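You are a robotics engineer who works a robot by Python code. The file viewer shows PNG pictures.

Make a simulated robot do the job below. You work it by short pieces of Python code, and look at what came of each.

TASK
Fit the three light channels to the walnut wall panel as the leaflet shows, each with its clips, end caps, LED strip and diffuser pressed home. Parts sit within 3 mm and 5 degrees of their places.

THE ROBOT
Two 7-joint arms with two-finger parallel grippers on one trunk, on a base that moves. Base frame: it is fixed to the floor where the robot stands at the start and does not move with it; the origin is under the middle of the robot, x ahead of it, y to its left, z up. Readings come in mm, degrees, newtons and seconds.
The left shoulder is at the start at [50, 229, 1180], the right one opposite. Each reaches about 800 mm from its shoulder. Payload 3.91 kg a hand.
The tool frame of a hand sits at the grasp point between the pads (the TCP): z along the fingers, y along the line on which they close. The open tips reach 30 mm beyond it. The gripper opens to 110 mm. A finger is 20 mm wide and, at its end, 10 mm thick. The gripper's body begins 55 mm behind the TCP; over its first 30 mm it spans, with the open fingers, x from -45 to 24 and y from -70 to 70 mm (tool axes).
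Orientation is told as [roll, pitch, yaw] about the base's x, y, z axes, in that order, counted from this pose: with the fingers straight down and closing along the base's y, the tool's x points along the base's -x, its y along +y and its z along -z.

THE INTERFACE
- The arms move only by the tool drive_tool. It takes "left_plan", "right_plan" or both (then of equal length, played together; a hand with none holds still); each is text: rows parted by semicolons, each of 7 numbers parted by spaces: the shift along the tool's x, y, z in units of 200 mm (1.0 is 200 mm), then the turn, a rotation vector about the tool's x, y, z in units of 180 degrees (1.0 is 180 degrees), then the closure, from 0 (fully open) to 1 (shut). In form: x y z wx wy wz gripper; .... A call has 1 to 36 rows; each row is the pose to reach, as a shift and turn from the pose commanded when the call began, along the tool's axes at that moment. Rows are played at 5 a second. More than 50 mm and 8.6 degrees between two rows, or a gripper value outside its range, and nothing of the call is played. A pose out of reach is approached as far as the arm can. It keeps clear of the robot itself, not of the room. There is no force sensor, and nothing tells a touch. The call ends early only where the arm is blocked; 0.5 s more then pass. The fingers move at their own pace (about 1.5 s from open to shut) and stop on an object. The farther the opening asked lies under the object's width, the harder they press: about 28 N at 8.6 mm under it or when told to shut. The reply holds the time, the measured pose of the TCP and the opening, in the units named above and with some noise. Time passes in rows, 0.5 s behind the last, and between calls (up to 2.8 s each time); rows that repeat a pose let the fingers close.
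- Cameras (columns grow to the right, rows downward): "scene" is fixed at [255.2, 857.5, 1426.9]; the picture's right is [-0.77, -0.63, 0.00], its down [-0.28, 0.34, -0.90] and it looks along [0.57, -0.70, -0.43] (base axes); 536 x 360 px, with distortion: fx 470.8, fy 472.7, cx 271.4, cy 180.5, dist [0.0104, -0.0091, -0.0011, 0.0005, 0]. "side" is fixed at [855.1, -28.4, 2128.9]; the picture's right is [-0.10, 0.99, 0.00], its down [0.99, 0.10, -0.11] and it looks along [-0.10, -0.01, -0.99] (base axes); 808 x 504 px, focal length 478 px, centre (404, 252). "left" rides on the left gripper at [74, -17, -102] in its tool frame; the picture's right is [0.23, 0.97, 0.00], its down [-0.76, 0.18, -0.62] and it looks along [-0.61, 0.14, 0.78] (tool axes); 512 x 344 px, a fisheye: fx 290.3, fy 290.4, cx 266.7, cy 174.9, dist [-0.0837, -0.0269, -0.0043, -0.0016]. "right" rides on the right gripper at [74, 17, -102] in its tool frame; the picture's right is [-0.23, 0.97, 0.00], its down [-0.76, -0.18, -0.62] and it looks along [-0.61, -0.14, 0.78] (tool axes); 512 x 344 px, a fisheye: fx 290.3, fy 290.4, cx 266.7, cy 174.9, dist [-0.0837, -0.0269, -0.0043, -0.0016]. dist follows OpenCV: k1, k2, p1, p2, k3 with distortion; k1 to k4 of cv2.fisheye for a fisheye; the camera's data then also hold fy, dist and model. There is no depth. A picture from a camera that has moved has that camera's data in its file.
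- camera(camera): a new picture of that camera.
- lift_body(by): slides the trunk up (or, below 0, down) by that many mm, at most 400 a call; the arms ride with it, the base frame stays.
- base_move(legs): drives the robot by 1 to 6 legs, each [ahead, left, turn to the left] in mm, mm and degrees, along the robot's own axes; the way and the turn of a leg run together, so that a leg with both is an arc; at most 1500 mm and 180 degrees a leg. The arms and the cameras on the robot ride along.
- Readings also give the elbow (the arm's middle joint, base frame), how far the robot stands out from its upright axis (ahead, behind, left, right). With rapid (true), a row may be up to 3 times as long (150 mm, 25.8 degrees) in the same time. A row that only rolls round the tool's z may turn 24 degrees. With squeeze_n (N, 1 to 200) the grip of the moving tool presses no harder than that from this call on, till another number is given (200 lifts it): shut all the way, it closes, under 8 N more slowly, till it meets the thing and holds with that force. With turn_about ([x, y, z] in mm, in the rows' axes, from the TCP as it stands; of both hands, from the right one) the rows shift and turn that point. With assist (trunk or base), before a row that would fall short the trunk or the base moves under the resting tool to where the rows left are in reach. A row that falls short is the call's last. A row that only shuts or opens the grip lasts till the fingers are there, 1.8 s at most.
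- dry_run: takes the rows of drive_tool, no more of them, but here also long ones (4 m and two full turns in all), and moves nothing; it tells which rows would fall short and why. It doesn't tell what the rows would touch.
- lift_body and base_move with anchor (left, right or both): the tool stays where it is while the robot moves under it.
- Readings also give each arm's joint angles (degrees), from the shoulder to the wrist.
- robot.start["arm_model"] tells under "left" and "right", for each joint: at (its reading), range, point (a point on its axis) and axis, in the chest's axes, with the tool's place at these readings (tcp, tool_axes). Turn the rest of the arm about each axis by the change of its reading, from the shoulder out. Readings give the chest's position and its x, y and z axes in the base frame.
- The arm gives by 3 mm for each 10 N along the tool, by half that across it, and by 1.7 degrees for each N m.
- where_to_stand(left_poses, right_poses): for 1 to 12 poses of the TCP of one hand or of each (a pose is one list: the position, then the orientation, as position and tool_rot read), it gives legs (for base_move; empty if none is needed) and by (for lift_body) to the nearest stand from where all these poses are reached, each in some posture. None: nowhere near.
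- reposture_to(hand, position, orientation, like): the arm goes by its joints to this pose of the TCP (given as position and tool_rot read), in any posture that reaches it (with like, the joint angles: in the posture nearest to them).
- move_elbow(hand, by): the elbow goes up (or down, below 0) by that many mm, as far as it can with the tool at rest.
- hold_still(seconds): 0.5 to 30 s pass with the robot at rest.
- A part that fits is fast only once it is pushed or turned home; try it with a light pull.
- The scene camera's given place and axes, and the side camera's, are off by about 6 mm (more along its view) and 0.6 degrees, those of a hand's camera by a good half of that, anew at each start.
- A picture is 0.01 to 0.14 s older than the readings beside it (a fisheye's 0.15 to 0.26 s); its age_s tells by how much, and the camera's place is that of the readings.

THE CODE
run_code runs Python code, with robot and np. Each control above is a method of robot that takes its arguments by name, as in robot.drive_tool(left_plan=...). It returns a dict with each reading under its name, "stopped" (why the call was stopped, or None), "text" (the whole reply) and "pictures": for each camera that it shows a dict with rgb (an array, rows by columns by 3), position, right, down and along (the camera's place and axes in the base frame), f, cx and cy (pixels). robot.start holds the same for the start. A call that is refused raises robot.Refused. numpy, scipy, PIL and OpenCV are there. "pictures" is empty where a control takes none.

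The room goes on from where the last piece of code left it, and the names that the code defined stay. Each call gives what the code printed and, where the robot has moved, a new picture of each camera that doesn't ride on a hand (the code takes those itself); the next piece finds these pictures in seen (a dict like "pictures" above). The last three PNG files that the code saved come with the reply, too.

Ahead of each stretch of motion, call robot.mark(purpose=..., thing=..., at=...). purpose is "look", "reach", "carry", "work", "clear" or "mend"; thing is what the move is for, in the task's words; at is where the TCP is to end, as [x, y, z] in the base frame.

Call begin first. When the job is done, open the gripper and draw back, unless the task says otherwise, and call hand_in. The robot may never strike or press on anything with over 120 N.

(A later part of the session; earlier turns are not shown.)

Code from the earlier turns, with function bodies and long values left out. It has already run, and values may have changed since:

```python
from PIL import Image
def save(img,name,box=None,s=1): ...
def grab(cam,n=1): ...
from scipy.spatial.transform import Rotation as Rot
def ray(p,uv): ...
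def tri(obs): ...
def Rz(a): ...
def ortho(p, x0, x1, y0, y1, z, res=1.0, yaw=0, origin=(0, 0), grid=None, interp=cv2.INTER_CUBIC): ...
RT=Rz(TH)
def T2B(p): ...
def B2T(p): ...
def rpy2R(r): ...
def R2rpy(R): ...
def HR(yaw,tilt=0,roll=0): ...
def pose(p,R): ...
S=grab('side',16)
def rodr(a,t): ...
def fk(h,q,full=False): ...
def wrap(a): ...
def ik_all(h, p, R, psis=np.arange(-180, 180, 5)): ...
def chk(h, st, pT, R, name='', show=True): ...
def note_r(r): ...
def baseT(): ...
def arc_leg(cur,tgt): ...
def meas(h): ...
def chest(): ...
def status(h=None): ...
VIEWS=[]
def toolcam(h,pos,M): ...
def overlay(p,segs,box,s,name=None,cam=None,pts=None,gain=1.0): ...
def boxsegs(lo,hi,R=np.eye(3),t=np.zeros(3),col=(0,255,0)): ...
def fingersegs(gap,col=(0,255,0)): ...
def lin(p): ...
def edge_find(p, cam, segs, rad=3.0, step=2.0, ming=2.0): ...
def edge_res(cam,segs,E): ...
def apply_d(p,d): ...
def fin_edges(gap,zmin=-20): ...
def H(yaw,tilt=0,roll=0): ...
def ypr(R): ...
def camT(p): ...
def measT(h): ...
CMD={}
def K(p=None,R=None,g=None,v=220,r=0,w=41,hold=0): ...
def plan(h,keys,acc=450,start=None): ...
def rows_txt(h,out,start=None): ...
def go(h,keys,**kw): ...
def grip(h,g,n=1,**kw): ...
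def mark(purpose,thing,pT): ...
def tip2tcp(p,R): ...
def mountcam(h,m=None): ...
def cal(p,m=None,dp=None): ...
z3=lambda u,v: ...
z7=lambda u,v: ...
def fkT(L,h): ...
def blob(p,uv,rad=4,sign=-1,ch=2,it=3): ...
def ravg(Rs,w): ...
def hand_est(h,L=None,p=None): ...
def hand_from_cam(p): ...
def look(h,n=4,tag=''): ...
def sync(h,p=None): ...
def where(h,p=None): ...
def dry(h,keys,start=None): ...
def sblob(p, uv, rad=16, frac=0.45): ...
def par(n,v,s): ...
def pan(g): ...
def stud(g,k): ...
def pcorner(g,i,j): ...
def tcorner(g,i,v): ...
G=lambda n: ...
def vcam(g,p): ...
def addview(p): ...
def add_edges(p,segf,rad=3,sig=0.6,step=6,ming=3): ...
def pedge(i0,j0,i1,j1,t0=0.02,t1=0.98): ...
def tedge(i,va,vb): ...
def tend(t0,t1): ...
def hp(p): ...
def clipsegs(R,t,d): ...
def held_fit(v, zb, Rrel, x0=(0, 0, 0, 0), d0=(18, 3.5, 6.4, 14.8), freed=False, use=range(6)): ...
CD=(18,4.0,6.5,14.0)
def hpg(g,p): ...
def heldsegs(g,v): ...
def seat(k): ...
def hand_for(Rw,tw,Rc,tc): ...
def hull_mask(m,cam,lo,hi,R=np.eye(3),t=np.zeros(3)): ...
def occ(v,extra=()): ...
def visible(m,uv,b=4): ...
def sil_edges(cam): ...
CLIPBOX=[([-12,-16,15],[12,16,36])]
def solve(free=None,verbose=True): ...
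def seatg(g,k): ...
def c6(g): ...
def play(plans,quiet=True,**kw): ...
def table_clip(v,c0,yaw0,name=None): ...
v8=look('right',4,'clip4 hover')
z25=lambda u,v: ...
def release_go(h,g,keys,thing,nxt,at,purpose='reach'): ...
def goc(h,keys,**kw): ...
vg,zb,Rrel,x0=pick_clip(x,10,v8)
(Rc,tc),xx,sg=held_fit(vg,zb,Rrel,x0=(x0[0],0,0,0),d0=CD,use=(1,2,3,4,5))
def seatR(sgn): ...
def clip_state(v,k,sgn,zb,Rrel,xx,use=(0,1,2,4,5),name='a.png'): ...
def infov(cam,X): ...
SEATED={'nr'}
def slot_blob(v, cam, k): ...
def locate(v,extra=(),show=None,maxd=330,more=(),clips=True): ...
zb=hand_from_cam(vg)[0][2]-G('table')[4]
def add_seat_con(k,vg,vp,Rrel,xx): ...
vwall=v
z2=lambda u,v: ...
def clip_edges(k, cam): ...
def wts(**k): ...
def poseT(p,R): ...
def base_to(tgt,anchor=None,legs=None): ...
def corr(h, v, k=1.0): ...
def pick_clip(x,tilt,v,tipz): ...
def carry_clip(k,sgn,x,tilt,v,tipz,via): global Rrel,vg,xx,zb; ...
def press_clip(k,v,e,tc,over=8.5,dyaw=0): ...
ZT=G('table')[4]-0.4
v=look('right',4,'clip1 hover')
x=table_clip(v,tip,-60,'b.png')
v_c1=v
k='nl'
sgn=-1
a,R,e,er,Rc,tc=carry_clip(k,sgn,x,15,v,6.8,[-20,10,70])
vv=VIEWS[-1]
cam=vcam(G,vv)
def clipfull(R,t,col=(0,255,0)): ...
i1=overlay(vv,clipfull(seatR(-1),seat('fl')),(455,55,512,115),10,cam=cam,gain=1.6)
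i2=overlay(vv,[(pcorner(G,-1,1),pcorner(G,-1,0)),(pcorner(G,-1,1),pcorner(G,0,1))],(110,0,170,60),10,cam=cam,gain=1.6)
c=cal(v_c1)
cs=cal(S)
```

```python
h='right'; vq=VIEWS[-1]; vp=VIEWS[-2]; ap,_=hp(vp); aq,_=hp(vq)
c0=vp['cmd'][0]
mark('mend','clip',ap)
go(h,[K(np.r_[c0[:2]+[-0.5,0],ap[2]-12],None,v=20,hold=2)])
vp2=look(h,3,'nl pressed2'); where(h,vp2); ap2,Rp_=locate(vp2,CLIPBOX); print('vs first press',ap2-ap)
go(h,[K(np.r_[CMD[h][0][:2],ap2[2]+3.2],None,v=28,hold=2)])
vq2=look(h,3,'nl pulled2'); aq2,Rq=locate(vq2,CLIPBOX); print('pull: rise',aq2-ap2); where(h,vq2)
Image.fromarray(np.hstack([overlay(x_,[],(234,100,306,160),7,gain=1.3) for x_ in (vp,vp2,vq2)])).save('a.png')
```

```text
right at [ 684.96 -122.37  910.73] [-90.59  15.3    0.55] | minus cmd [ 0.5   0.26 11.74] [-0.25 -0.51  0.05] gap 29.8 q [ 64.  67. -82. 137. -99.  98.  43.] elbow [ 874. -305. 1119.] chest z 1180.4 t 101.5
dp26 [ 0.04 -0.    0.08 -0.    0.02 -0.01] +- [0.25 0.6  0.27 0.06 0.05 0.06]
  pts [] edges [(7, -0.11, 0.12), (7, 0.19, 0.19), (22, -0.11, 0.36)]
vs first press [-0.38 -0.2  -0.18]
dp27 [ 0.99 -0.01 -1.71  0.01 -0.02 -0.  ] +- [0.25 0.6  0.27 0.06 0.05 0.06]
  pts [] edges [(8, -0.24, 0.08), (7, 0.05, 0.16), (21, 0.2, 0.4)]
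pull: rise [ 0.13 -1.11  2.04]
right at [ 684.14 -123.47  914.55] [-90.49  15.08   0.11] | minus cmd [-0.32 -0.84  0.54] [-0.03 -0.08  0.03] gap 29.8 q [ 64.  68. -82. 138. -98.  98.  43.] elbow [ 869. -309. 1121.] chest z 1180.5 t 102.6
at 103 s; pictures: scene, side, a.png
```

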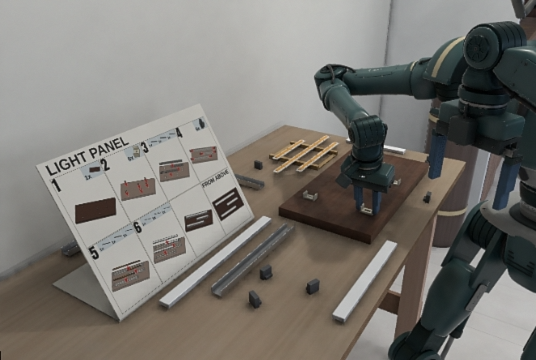

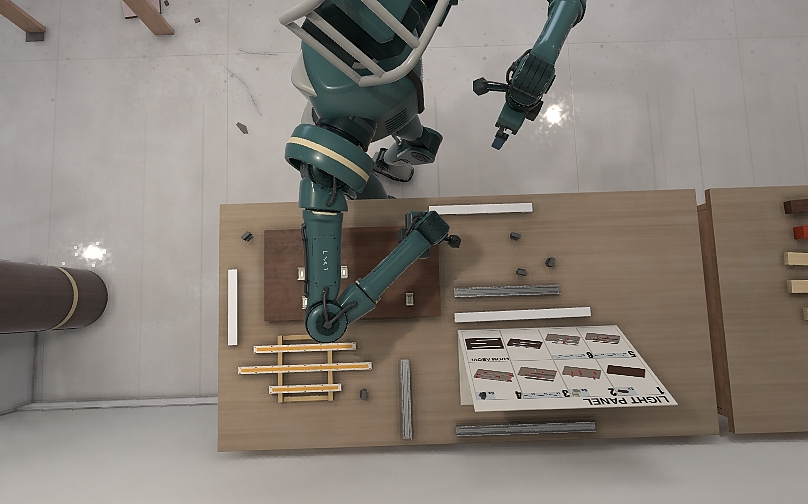

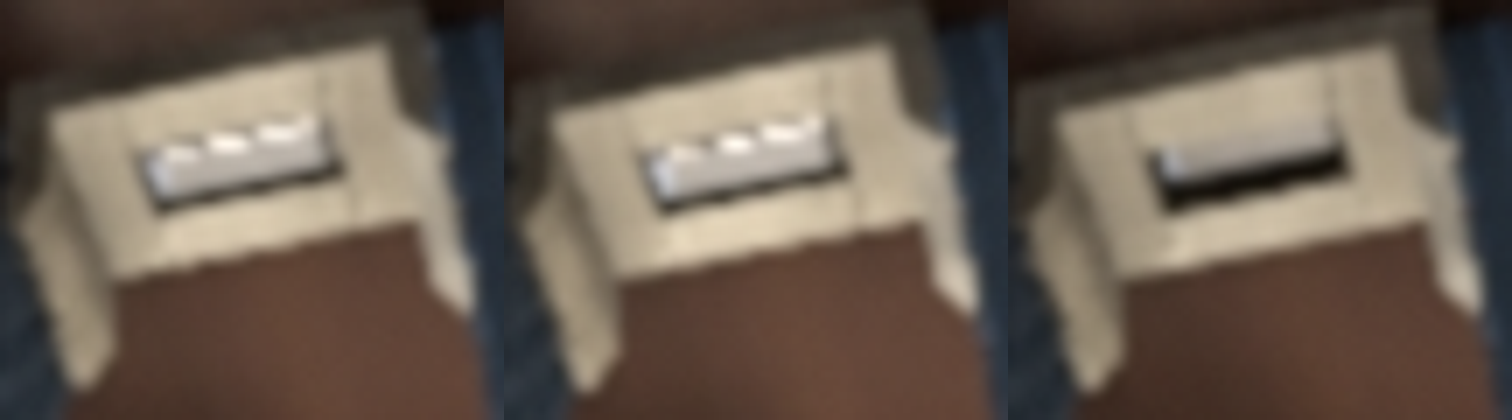

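```python
byt={v['tag']:v for v in VIEWS}
def rect_clip(v,k,gain=1.0):
    cam=vcam(G,v); s=seat(k); im=ortho(dict(cam,flt=v['flt']*gain),-13,13,-19,19,s[2]+4,0.1,yaw=np.radians(G('panel')[2]-90),origin=s[:2]); return im[::-1,::-1]
ims=[rect_clip(byt[t],k_) for t,k_ in (('mr pressed','mr'),('fr pressed','fr'),('fr pressed2','fr'),('nl pressed','nl'),('nl pressed2','nl'),('fl pressed','fl'))]
Image.fromarray(np.vstack([np.hstack(ims[:3]),np.hstack(ims[3:])])).save('a.png')
A=[overlay(x_,[],(225,95,315,165),6,gain=1.3) for x_ in (vg,byt['nl close'],vq2)]
Image.fromarray(np.hstack(A)).save('b.png')
for x_ in (vg,byt['nl close'],byt['nl pressed'],vp2,vq2): held_fit(x_,zb,Rrel,x0=xx[:4],d0=CD,use=(1,3,4,5))
```

```text
held [ 7.93 -0.02 -0.6  -0.01 18.    4.    6.5  14.  ] [-0.01, 0.0, 0.36, -0.18]
held [ 7.81 -0.28 -0.04 -0.19 18.    4.    6.5  14.  ] [-0.1, 0.16, -0.39, 0.36]
held [ 8.07 -1.01  0.22  0.12 18.    4.    6.5  14.  ] [0.07, -0.1, 0.96, -0.34]
held [ 8.13  0.16 -0.08  0.11 18.    4.    6.5  14.  ] [0.06, -0.09, -0.09, 0.12]
held [ 7.97 -0.37  0.21 -0.27 18.    4.    6.5  14.  ] [-0.13, 0.2, -0.65, 0.65]
at 103 s; pictures: a.png, b.png
```

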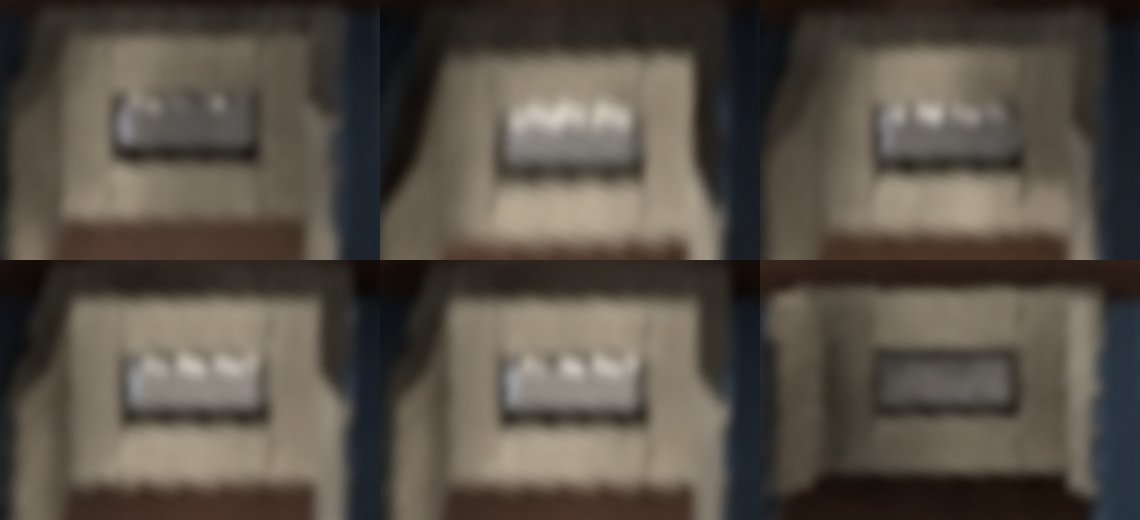

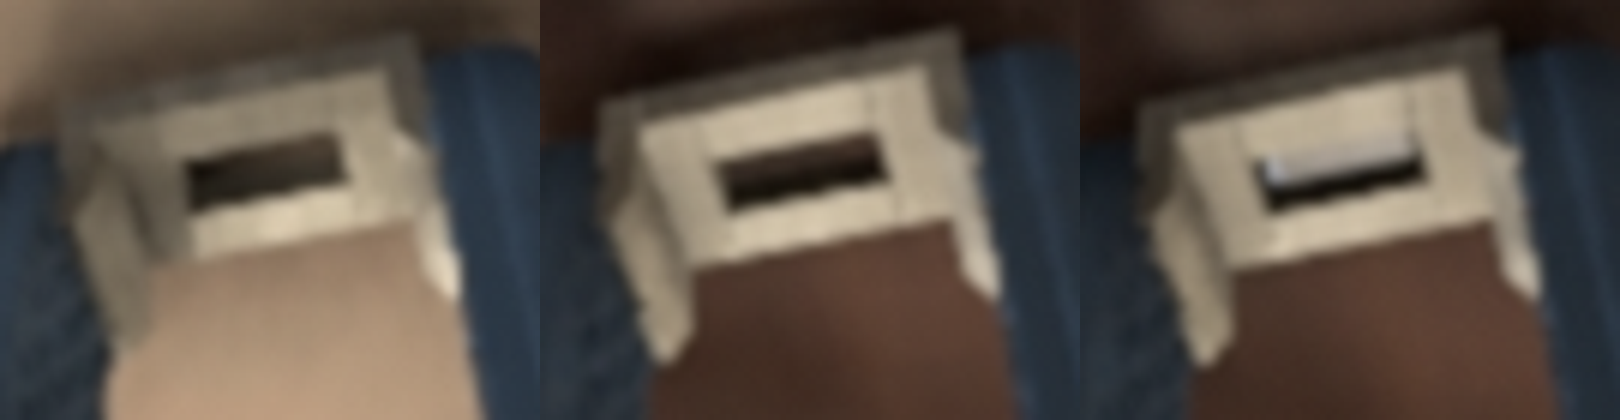

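```python
mark('mend','clip',ap)
go(h,[K(np.r_[CMD[h][0][:2],910.85-9],None,v=20,hold=2)])
vp3=look(h,3,'nl pressed3'); where(h,vp3); ap3,Rp_=locate(vp3,CLIPBOX); print('vs second press',ap3-ap2)
go(h,[K(np.r_[CMD[h][0][:2],913.0],None,v=20,hold=2)])
vq3=look(h,3,'nl pulled3'); aq3,Rq=locate(vq3,CLIPBOX); print('pull: rise',aq3-ap3); where(h,vq3)
Image.fromarray(np.hstack([overlay(x_,[],(234,100,306,160),7,gain=1.3) for x_ in (vp3,vq3)])).save('a.png')
```

```text
right at [ 685.02 -122.68  910.56] [-90.59  15.25   0.51] | minus cmd [ 0.57 -0.05  8.71] [-0.21 -0.46  0.04] gap 29.8 q [ 63.  67. -82. 137. -99.  98.  43.] elbow [ 871. -304. 1119.] chest z 1180.5 t 103.9
dp28 [ 0.11 -0.    0.22 -0.01  0.   -0.01] +- [0.24 0.6  0.26 0.06 0.05 0.06]
  pts [] edges [(8, 0.04, 0.1), (7, 0.08, 0.19), (22, -0.05, 0.38)]
vs second press [ 0.13 -0.31 -0.03]
dp29 [ 0.92 -0.01 -1.05 -0.   -0.01 -0.01] +- [0.25 0.6  0.27 0.06 0.05 0.06]
  pts [] edges [(8, -0.11, 0.07), (7, 0.11, 0.18), (21, 0.09, 0.4)]
pull: rise [-0.06 -0.8   1.61]
right at [ 684.16 -123.48  913.44] [-90.48  14.99   0.12] | minus cmd [-0.3  -0.85  0.44] [ 0.06 -0.1   0.05] gap 29.8 q [ 63.  68. -81. 137. -98.  98.  43.] elbow [ 873. -309. 1120.] chest z 1180.4 t 105.2
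at 105 s; pictures: scene, side, a.png
```

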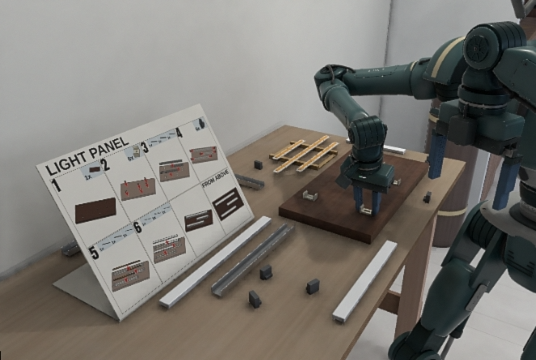

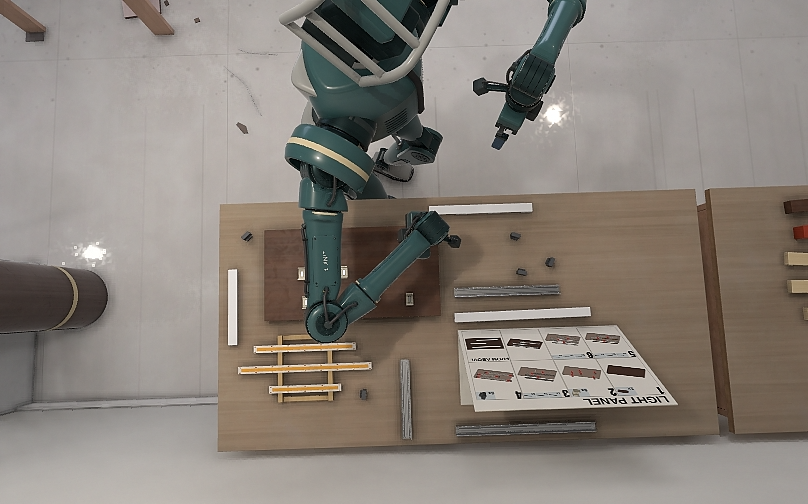

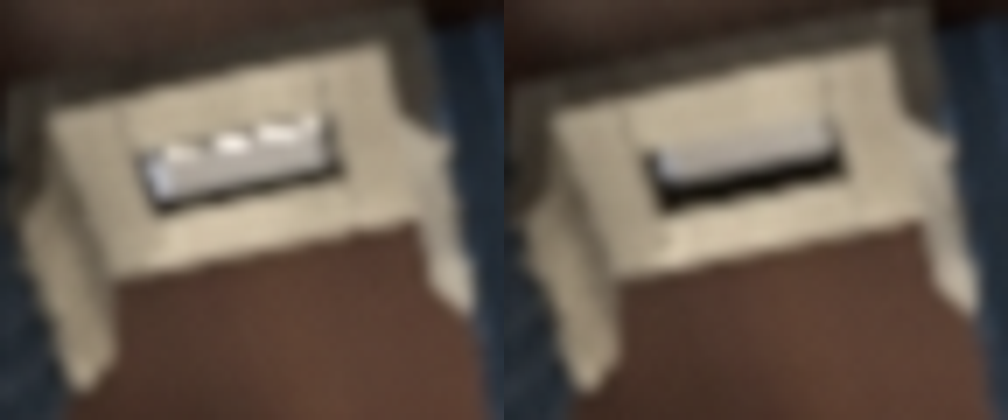

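```python
mark('mend','clip',ap)
c=CMD[h][0].copy()
go(h,[K(c+[0,0.3,6],None,v=30)])
go(h,[K(np.r_[c[:2]+[0.2,-0.2],910.85],None,v=14),K(np.r_[c[:2]+[0.2,-2.0],910.85-9],None,v=18,hold=2)])
vp4=look(h,3,'nl pressed4'); where(h,vp4); ap4,Rp_=locate(vp4,CLIPBOX); print('vs second press',ap4-ap2)
go(h,[K(np.r_[c[:2]+[0.2,0],913.4],None,v=20,hold=2)])
vq4=look(h,3,'nl pulled4'); aq4,Rq=locate(vq4,CLIPBOX); print('pull: rise',aq4-ap4); where(h,vq4)
Image.fromarray(np.hstack([overlay(x_,[],(234,100,306,160),7,gain=1.3) for x_ in (vp4,vq4)])).save('a.png')
```

```text
right at [ 684.75 -122.52  910.71] [-90.57  14.97   0.49] | minus cmd [0.09 2.11 8.86] [ 0.08 -0.45  0.06] gap 29.8 q [ 63.  68. -81. 137. -99.  98.  43.] elbow [ 874. -308. 1119.] chest z 1179.4 t 107.6
dp30 [ 0.29 -0.   -0.    0.    0.   -0.  ] +- [0.24 0.6  0.26 0.06 0.05 0.06]
  pts [] edges [(8, 0.01, 0.06), (7, 0.11, 0.16), (24, 0.01, 0.6)]
vs second press [ 0.04 -0.15 -0.11]
dp31 [ 0.34 -0.   -0.37 -0.   -0.   -0.  ] +- [0.25 0.6  0.27 0.06 0.05 0.06]
  pts [] edges [(8, -0.04, 0.04), (7, 0.06, 0.13), (20, 0.04, 0.42)]
pull: rise [0.46 0.01 0.44]
right at [ 685.16 -122.51  911.52] [-90.59  14.73   0.23] | minus cmd [ 0.51  0.12 -1.88] [ 0.31 -0.2  -0.03] gap 29.8 q [ 63.  68. -81. 137. -99.  97.  43.] elbow [ 874. -308. 1119.] chest z 1180.9 t 108.9
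at 109 s; pictures: scene, side, a.png
```

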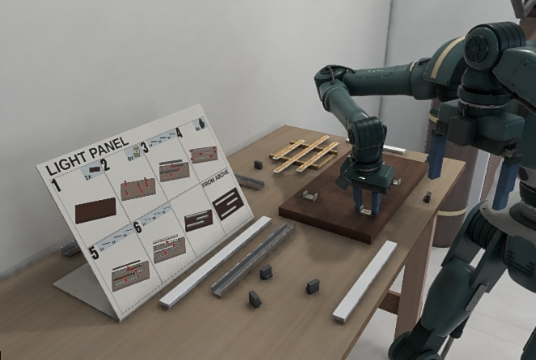

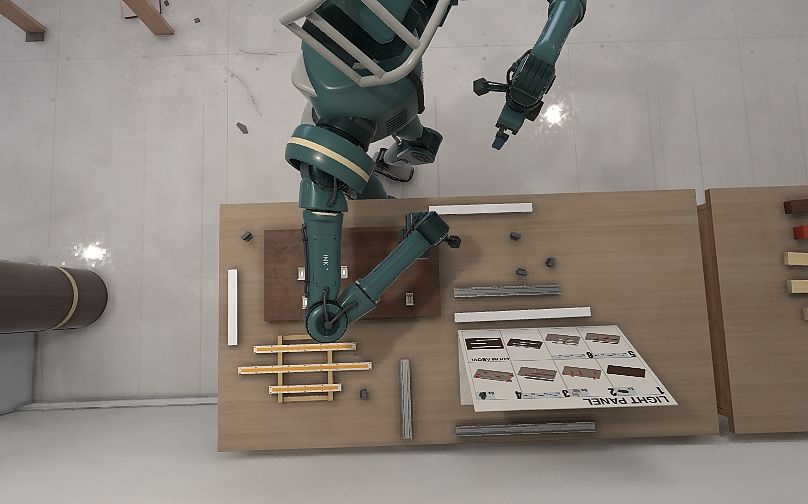

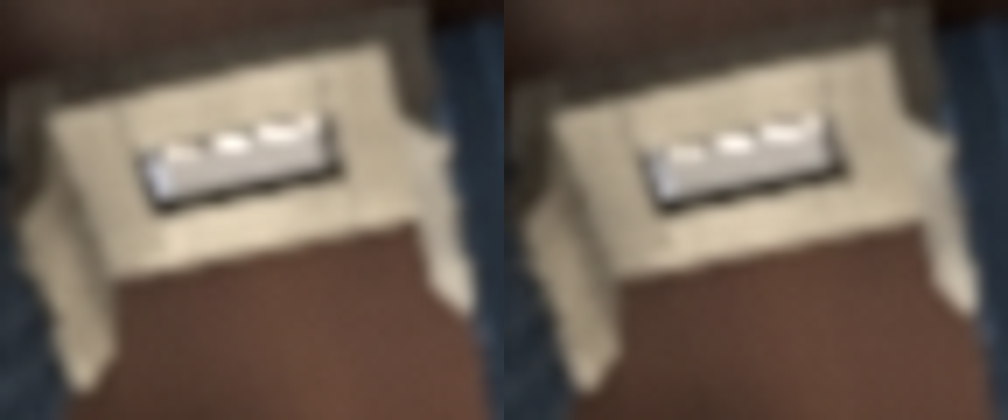

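```python
SEATED.add('nl')
c=cal(vwall); print(c['position'])
Rw=np.radians(G('table')[3])
im=ortho(dict(c,flt=vwall['flt']),1150,1300,-1500,-720,0,0.75,grid=50); 
c8=cal(v8); im2=ortho(dict(c8,flt=v8['flt']),1150,1300,-1500,-720,0,0.75,grid=50)
cs=cal(S); im3=ortho(dict(cs,flt=S['flt']),1150,1300,-1500,-720,0,0.75,grid=50)
Image.fromarray(np.vstack([im,im2,im3])).save('a.png')
mc=mountcam('right')
def onplane(cam,uv,ax,val):
    d=ray(cam,uv); o=cam['position']; return o+d*((val-o[ax])/d[:,ax])[:,None]
print('plate corners',onplane(mc,[z3(263,730),z3(1381,555)],2,-55),onplane(mc,[z3(217,863),z3(1464,716)],0,20))
print('green',onplane(mc,[z3(205,905),z3(197,1020),z3(1490,800),z3(1505,950)],0,24))
print(cs['position'],c8['position'])
```

```text
[1151.96 -587.26 1037.92]
plate corners [[ 21.04 -57.68 -55.  ]
 [ 21.03  56.22 -55.  ]] [[ 20.   -59.06 -73.27]
 [ 20.    57.03 -73.58]]
green [[ 24.   -53.42 -80.79]
 [ 24.   -51.46 -95.26]
 [ 24.    53.38 -83.7 ]
 [ 24.    52.4  -97.9 ]]
[ 843.09 -140.97 2130.21] [1025.79 -542.77 1013.51]
at 109 s; pictures: a.png
```

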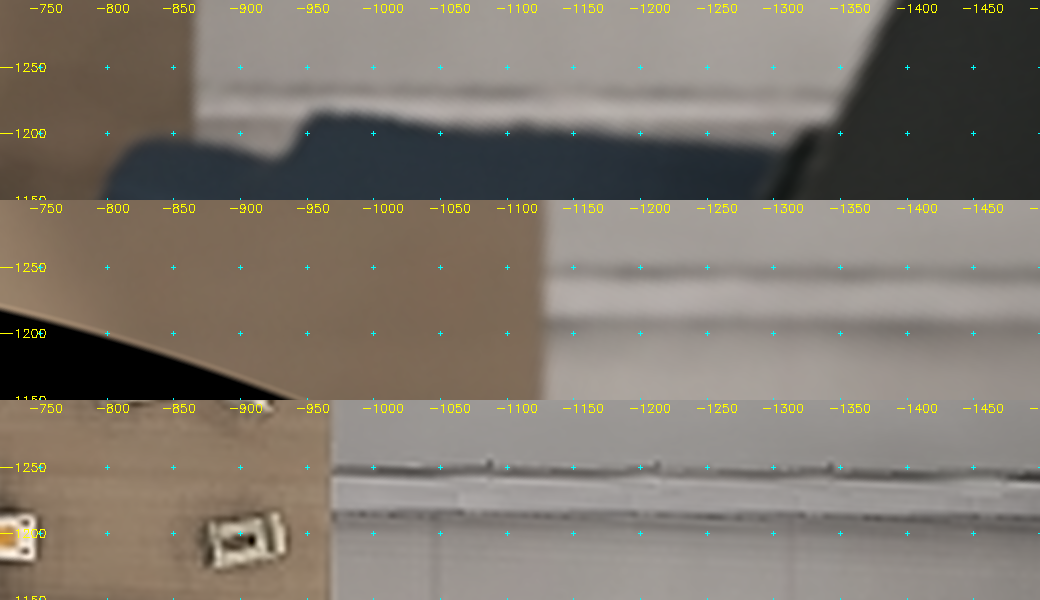

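```python
def HL(yaw,tilt,lean_u=0): return Rot.from_euler('y',-lean_u,degrees=True).as_matrix()@H(yaw,tilt)
RL=Rz(np.radians(-0.6))@HL(-90,-30,8); print(RL[:,2],RL[:,1])
tipL=np.array([1175.5,57,ZT+11.5]); pL=tip2tcp(tipL,RL)
chk('right',(345,-85,72,1180),pL,RT@RL,'long')
h='right'; a=CMD[h][0]
release_go(h,46,[K(a+[0,10,60],None,v=150,r=45),K([1000,-150,965],HL(-90,-25,6),g=44)],'clip','long channel',pL)
base_to([344,-85,72],anchor='right'); where(h)
```

```text
[ 0.13  0.5  -0.86] [ 0.99 -0.01  0.14]
long d=587 psi -145 130 47 q@ 90 [ 16.  78. -20.  40. -68.  60. -75.] elbowT [ 876. -165. 1114.]
legs [[136.2, 51.6, 9.3]] -> baseT [342.7 -83.8  72.1] t 116.0 None
right at [1003.61 -148.96  966.12] [-87.14 -24.81   6.31] | minus cmd [0. 0. 0.] [0. 0. 0.] gap 44.9 q [ 77. 136. -98.  99. -61.  55. -68.] elbow [ 739. -369. 1226.] chest z 1184.1 t 116.0
at 116 s; pictures: scene, side
```

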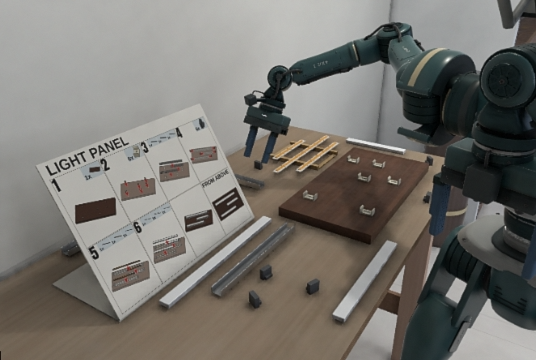

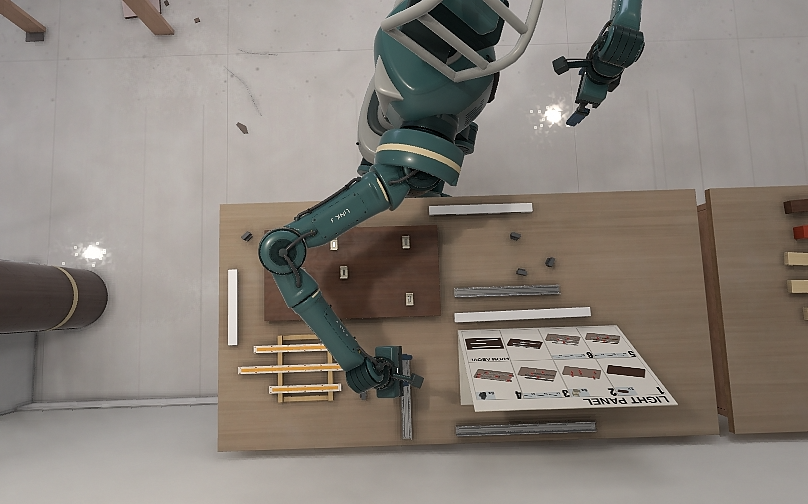

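```python
vA=look('right',4,'over short'); save(vA['rgb'],'a.png',None,2.5)
mark('reach','long channel',pL)
ph=pL-42*RL[:,2]
goc(h,[K([1150,-75,940],RL,42,v=160,r=50),K(ph,None,40,v=110,hold=2)])
vB=look('right',4,'long hover'); where('right',vB); save(vB['rgb'],'b.png',None,2.5)
```

```text
right at [1166.17   24.04  924.05] [-85.91 -29.71   9.01] | minus cmd [-0.28  2.95  0.36] [0.02 0.18 0.2 ] gap 39.8 q [  83.   91. -108.   49.  -45.   54.  -78.] elbow [ 877. -183. 1174.] chest z 1184.1 t 118.7
at 119 s; pictures: scene, side, a.png, b.png
```

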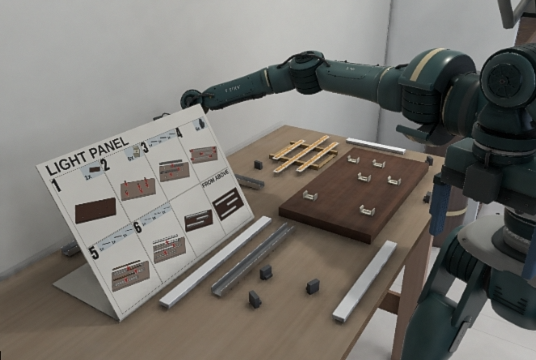

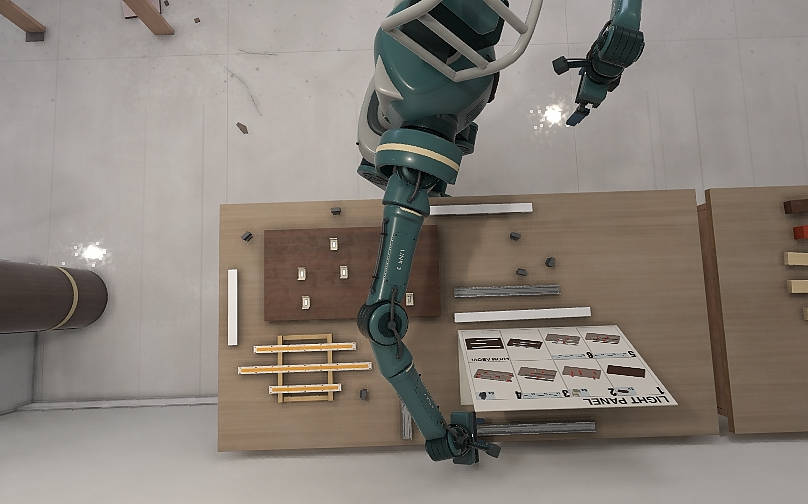

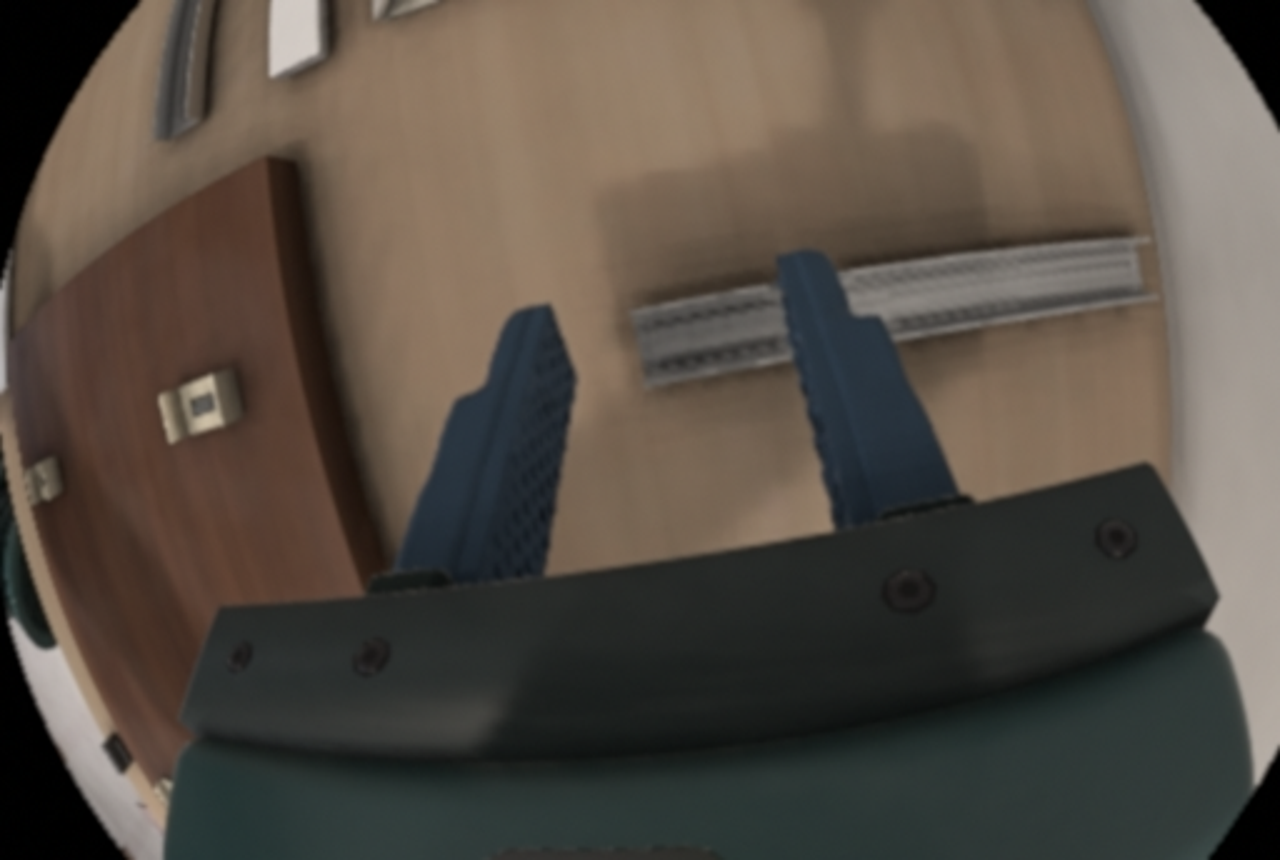

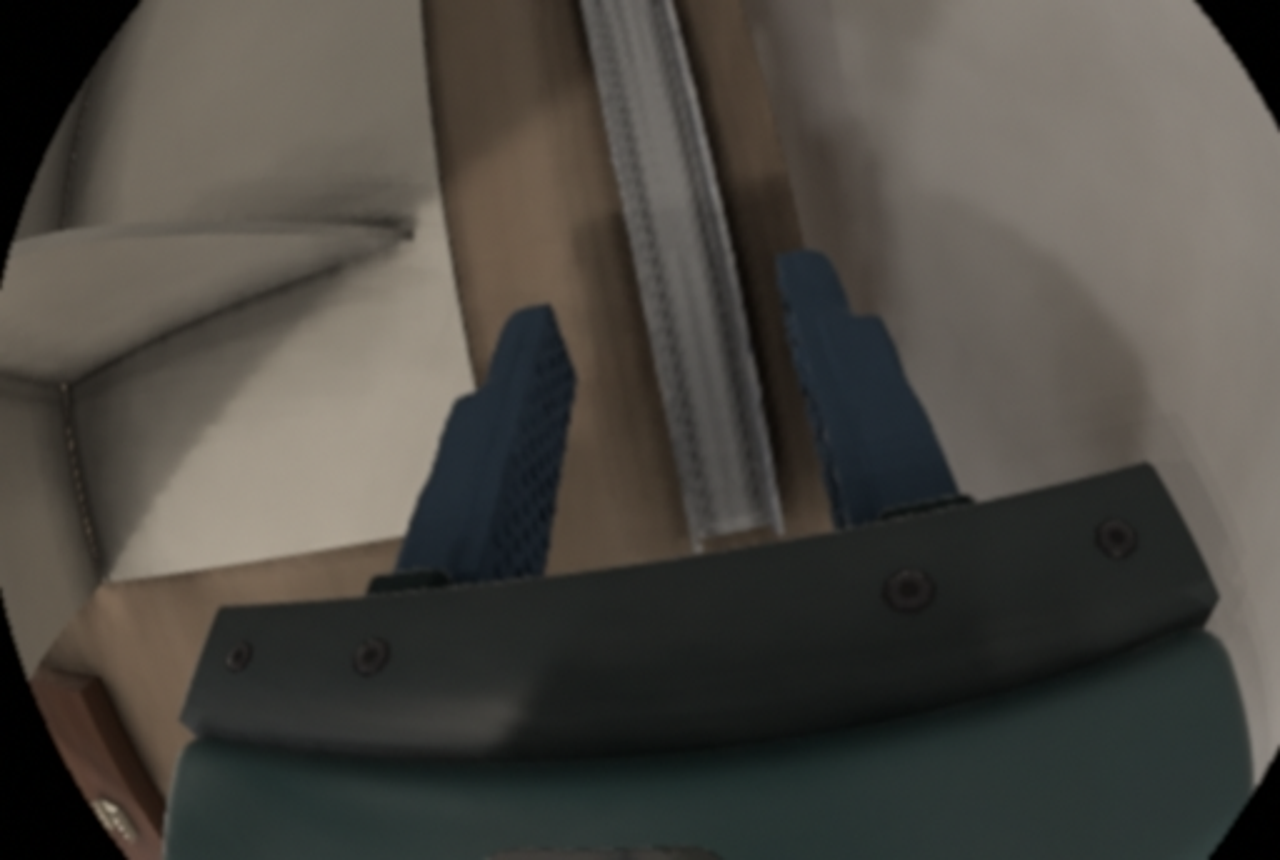

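```python
cA=cal(vA); c1_=cal(v_c1); cB=cal(vB)
print('top far R',*tri([(cA,z25(1158,298)),(c1_,z2(702,121))]))
print('top far L',*tri([(cA,z25(1151,239)),(c1_,z2(735,58))]))
print('top near R',*tri([(cA,z25(645,391)),(c1_,z2(86,61))]))
print('floor far',*tri([(cA,z25(1141,285)),(c1_,z2(694,95))]))
def prof(v,cam,yaw,origin,z,x0,x1,y0,y1,res=0.1):
    im=ortho(dict(cam,flt=v['flt']),x0,x1,y0,y1,z,res,yaw=yaw,origin=origin,grid=10); return im
i1=ortho(dict(cB,flt=vB['flt']*1.5),1155,1215,-40,190,ZT+16,0.2,grid=20)
i2=ortho(dict(cA,flt=vA['flt']*1.2),-30,30,-115,115,ZT+16,0.2,yaw=-np.pi/2,origin=(1092,-147),grid=20)
Image.fromarray(np.vstack([i1,i2])).save('a.png'); print(cB['position'],cA['position'])
```

```text
top far R [1196.05 -161.77  862.38] [array([-0.63, -0.5 ]), array([0.59, 1.31])]
top far L [1194.65 -137.47  864.73] [array([-0.97, -0.96]), array([0.75, 2.24])]
top near R [ 991.7  -160.35  864.51] [array([-1.02, -1.8 ]), array([0.01, 1.71])]
floor far [1193.49 -157.13  854.14] [array([-0.29, -0.25]), array([0.25, 0.6 ])]
[1165.38   35.76 1047.98] [1007.16 -126.2  1088.24]
at 119 s; pictures: a.png
```

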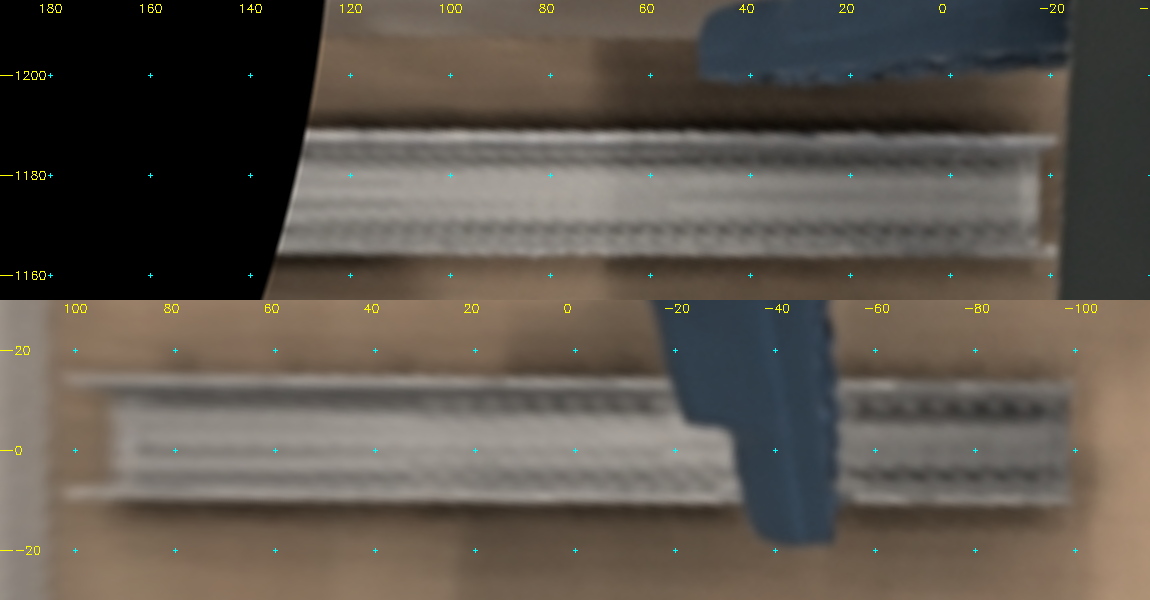

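```python
h='right'; cp,cR=corr(h,vB,0.8)
RL=Rz(np.radians(-0.45))@HL(-90,-30,8); tipL=np.array([1176.3,57,ZT+11]); pL=tip2tcp(tipL,RL)
mark('reach','long channel',pL)
goc(h,[K(cp(pL-14*RL[:,2]),cR(RL),37,v=100,r=10),K(cp(pL),None,36,v=60)]); grip(h,0)
vC=look(h,4,'long gripped'); where(h,vC)
save(np.clip(vC['flt']*1.4,0,255).astype(np.uint8),'a.png',(150,0,400,230),4)
```

```text
right at [1172.13   41.66  886.51] [-85.51 -29.61   9.7 ] | minus cmd [-0.66  1.99 -0.37] [-0.02 -0.28  0.26] gap 23.0 q [  75.   84. -111.   41.  -32.   50.  -85.] elbow [ 885. -150. 1162.] chest z 1184.1 t 120.7
at 121 s; pictures: scene, side, a.png
```

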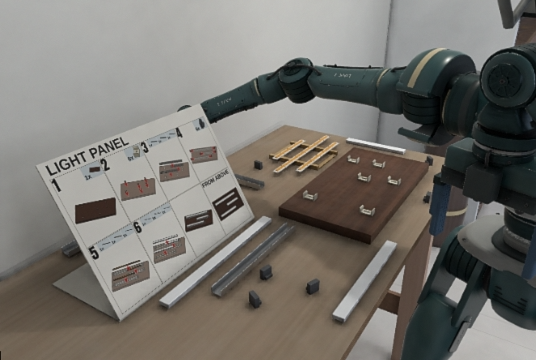

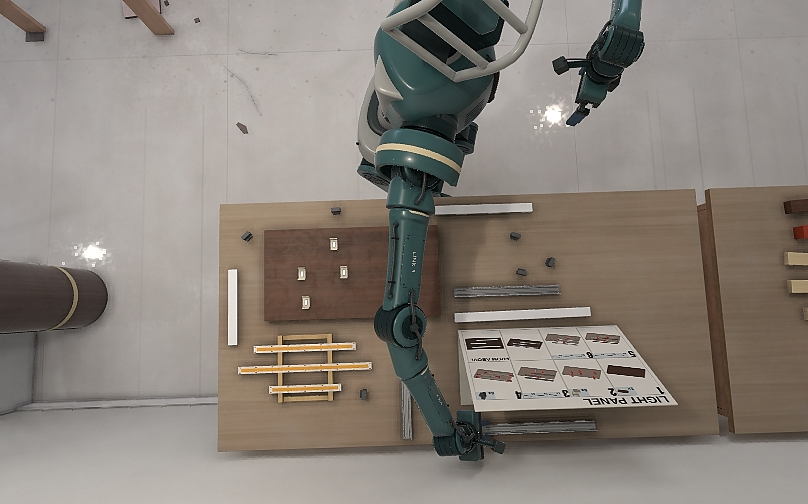

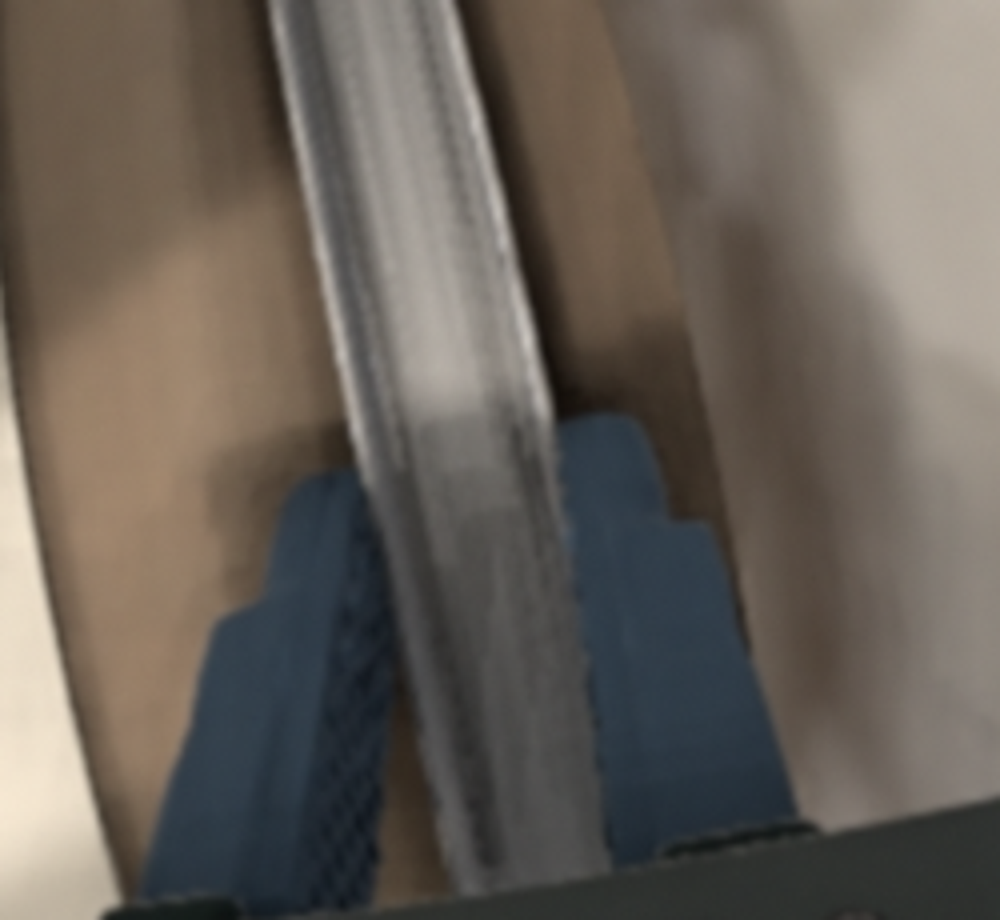

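```python
a=CMD[h][0]; RL0=Rz(np.radians(-0.45))@H(-90,-30)
mark('carry','long channel',[833.5,-375,918])
goc(h,[K(a+[-6,-8,48],None,v=90,r=35),K([1135,-130,945],Rz(np.radians(-0.45))@HL(-90,-30,3),v=140,hold=1)])
vD=look(h,4,'long lifted'); where(h,vD)
Image.fromarray(np.hstack([overlay(x_,[],(190,0,340,230),3.5,gain=1.3) for x_ in (vC,vD)])).save('a.png')
```

```text
right at [1131.99 -129.    943.43] [-88.57 -29.82   3.57] | minus cmd [-3.01  1.   -1.57] [-0.13 -0.1   0.09] gap 23.0 q [  88.  110. -106.   55.  -49.   68.  -85.] elbow [ 839. -277. 1176.] chest z 1179.6 t 123.2
at 123 s; pictures: scene, side, a.png
```

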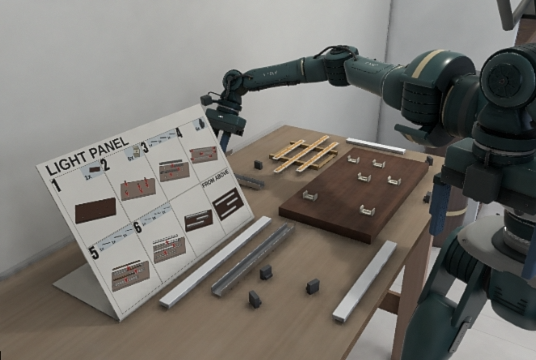

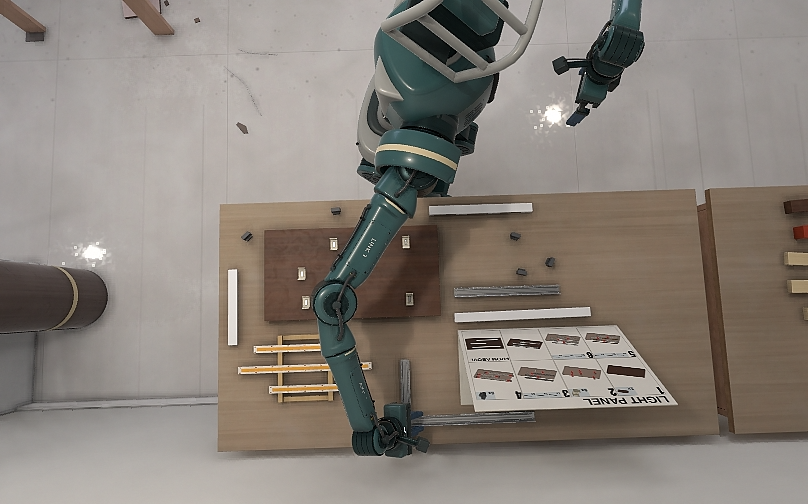

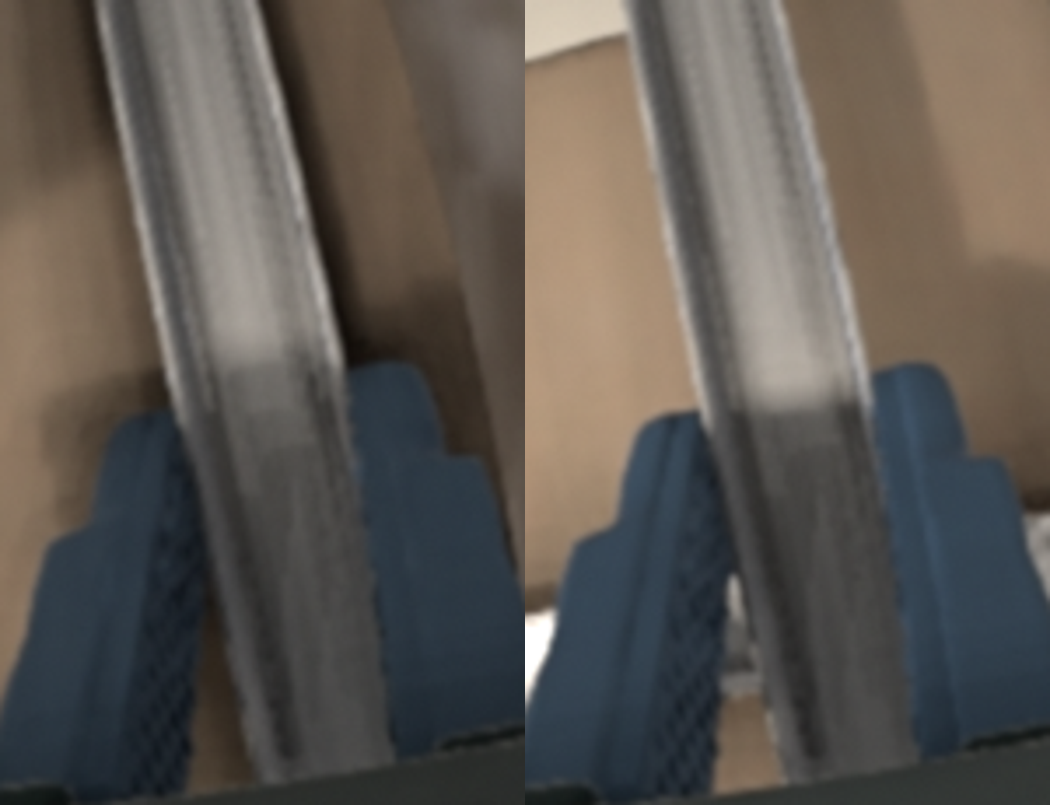

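```python
goc(h,[K([1080,-270,955],RL0,v=170,r=60),K([965,-365,965],None,v=170)])
where(h)
cur=baseT(); mid=[322,-175,50]; tgt=[345,-240,28]
base_to(None,anchor='right',legs=[arc_leg(cur,mid),arc_leg(mid,tgt)]); where(h); where('left')
```

```text
right at [ 964.46 -364.57  964.39] [-90.42 -30.05  -0.19] | minus cmd [-0.54  0.43 -0.61] [0.05 0.17 0.13] gap 23.0 q [  82.  146. -106.   69.  -46.   80. -105.] elbow [ 681. -397. 1210.] chest z 1180.9 t 125.9
legs [[-90.5, -26.2, -22.1], [-23.2, -65.4, -22.0]] -> baseT [ 350.8 -238.4   28. ] t 133.1 None
right at [ 966.24 -364.57  963.56] [-90.4  -29.9   -0.06] | minus cmd [0. 0. 0.] [0. 0. 0.] gap 23.0 q [ 76.  76. -83.  88. -68.  65. -56.] elbow [ 725. -636. 1162.] chest z 1182.3 t 133.1
left at [ 634.33  -27.8  1128.87] [28.12 -0.01  0.01] | minus cmd [0. 0. 0.] [0. 0. 0.] gap 110.1 q [ 94.  23. -68. 112. -77. 110. -88.] elbow [ 495.  217. 1211.] chest z 1182.3 t 133.1
at 133 s; pictures: scene, side
```

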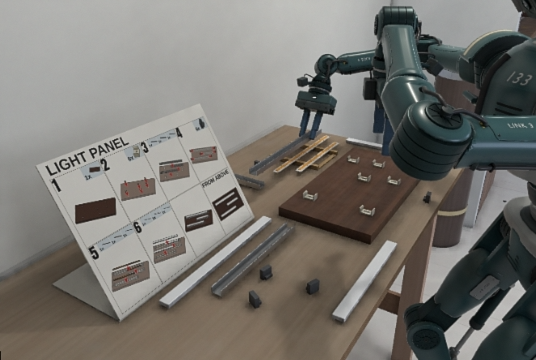

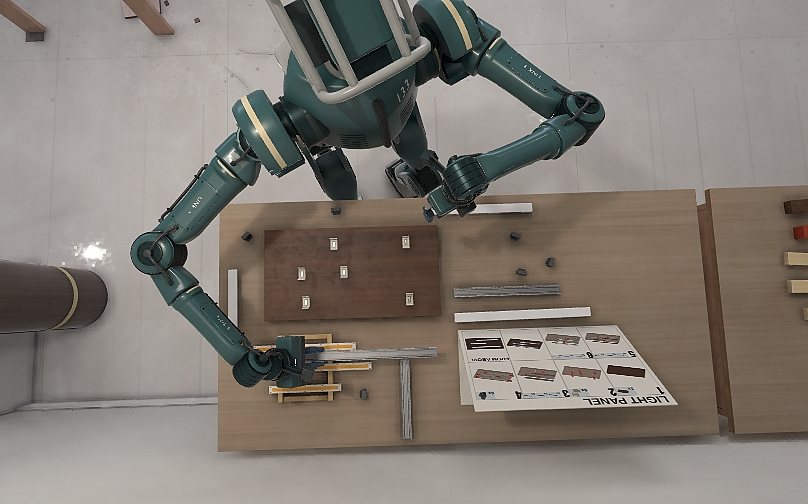

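```python
def fixed(n=4):
    s=grab('side',n); s['name']='side'; c=grab('scene',n); c['name']='scene'; return s,c
S2,C2=fixed(6); vE=look('right',4,'long held'); vF=look('left',4,'left at C2')
# channel frame: x across, y along, z up, origin under its middle
CW,CH=24.0,15.0
def chansegs(R,t,L,col=(0,255,0),w=CW,hh=CH):
    T=lambda *p:R@np.array(p,float)+t; s=[]
    for sx in (1,-1):
        s+=[(T(sx*w/2,-L/2,hh),T(sx*w/2,L/2,hh),col),(T(sx*w/2,-L/2,0),T(sx*w/2,L/2,0),col)]
        for sy in (1,-1): s.append((T(sx*w/2,sy*L/2,0),T(sx*w/2,sy*L/2,hh),col))
    for sy in (1,-1): s.append((T(-w/2,sy*L/2,0),T(w/2,sy*L/2,0),col))
    return s
aC,RC=hp(vC)
RchW=Rz(np.radians(-0.45))@Rot.from_euler('y',-8,degrees=True).as_matrix()
Rin=H(-90,-30).T; tin=RC.T@(np.array([1176.3+1.0,158.7,ZT+1.7])-aC); print(tin, Rin.T@tin)
tin=Rin@np.r_[0,(Rin.T@tin)[1:]]
a,R=hp(vE); sg=chansegs(R@Rin,a+R@tin,360)
i1=overlay(S2,sg,(395,335,455,375),12,cam=cal(S2)); i2=overlay(C2,sg,(238,145,298,185),12,cam=cal(C2))
i3=overlay(S2,[],(395,335,455,375),12,cam=cal(S2)); i4=overlay(C2,[],(238,145,298,185),12,cam=cal(C2))
Image.fromarray(np.vstack([np.hstack([i1,i2]),np.hstack([i3,i4])])).save('a.png')
save(vF['rgb'],'b.png',None,2.5)
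```

```text
[84.1  -0.61 88.5 ] [ -0.61 117.09 -34.59]
at 133 s; pictures: a.png, b.png
```

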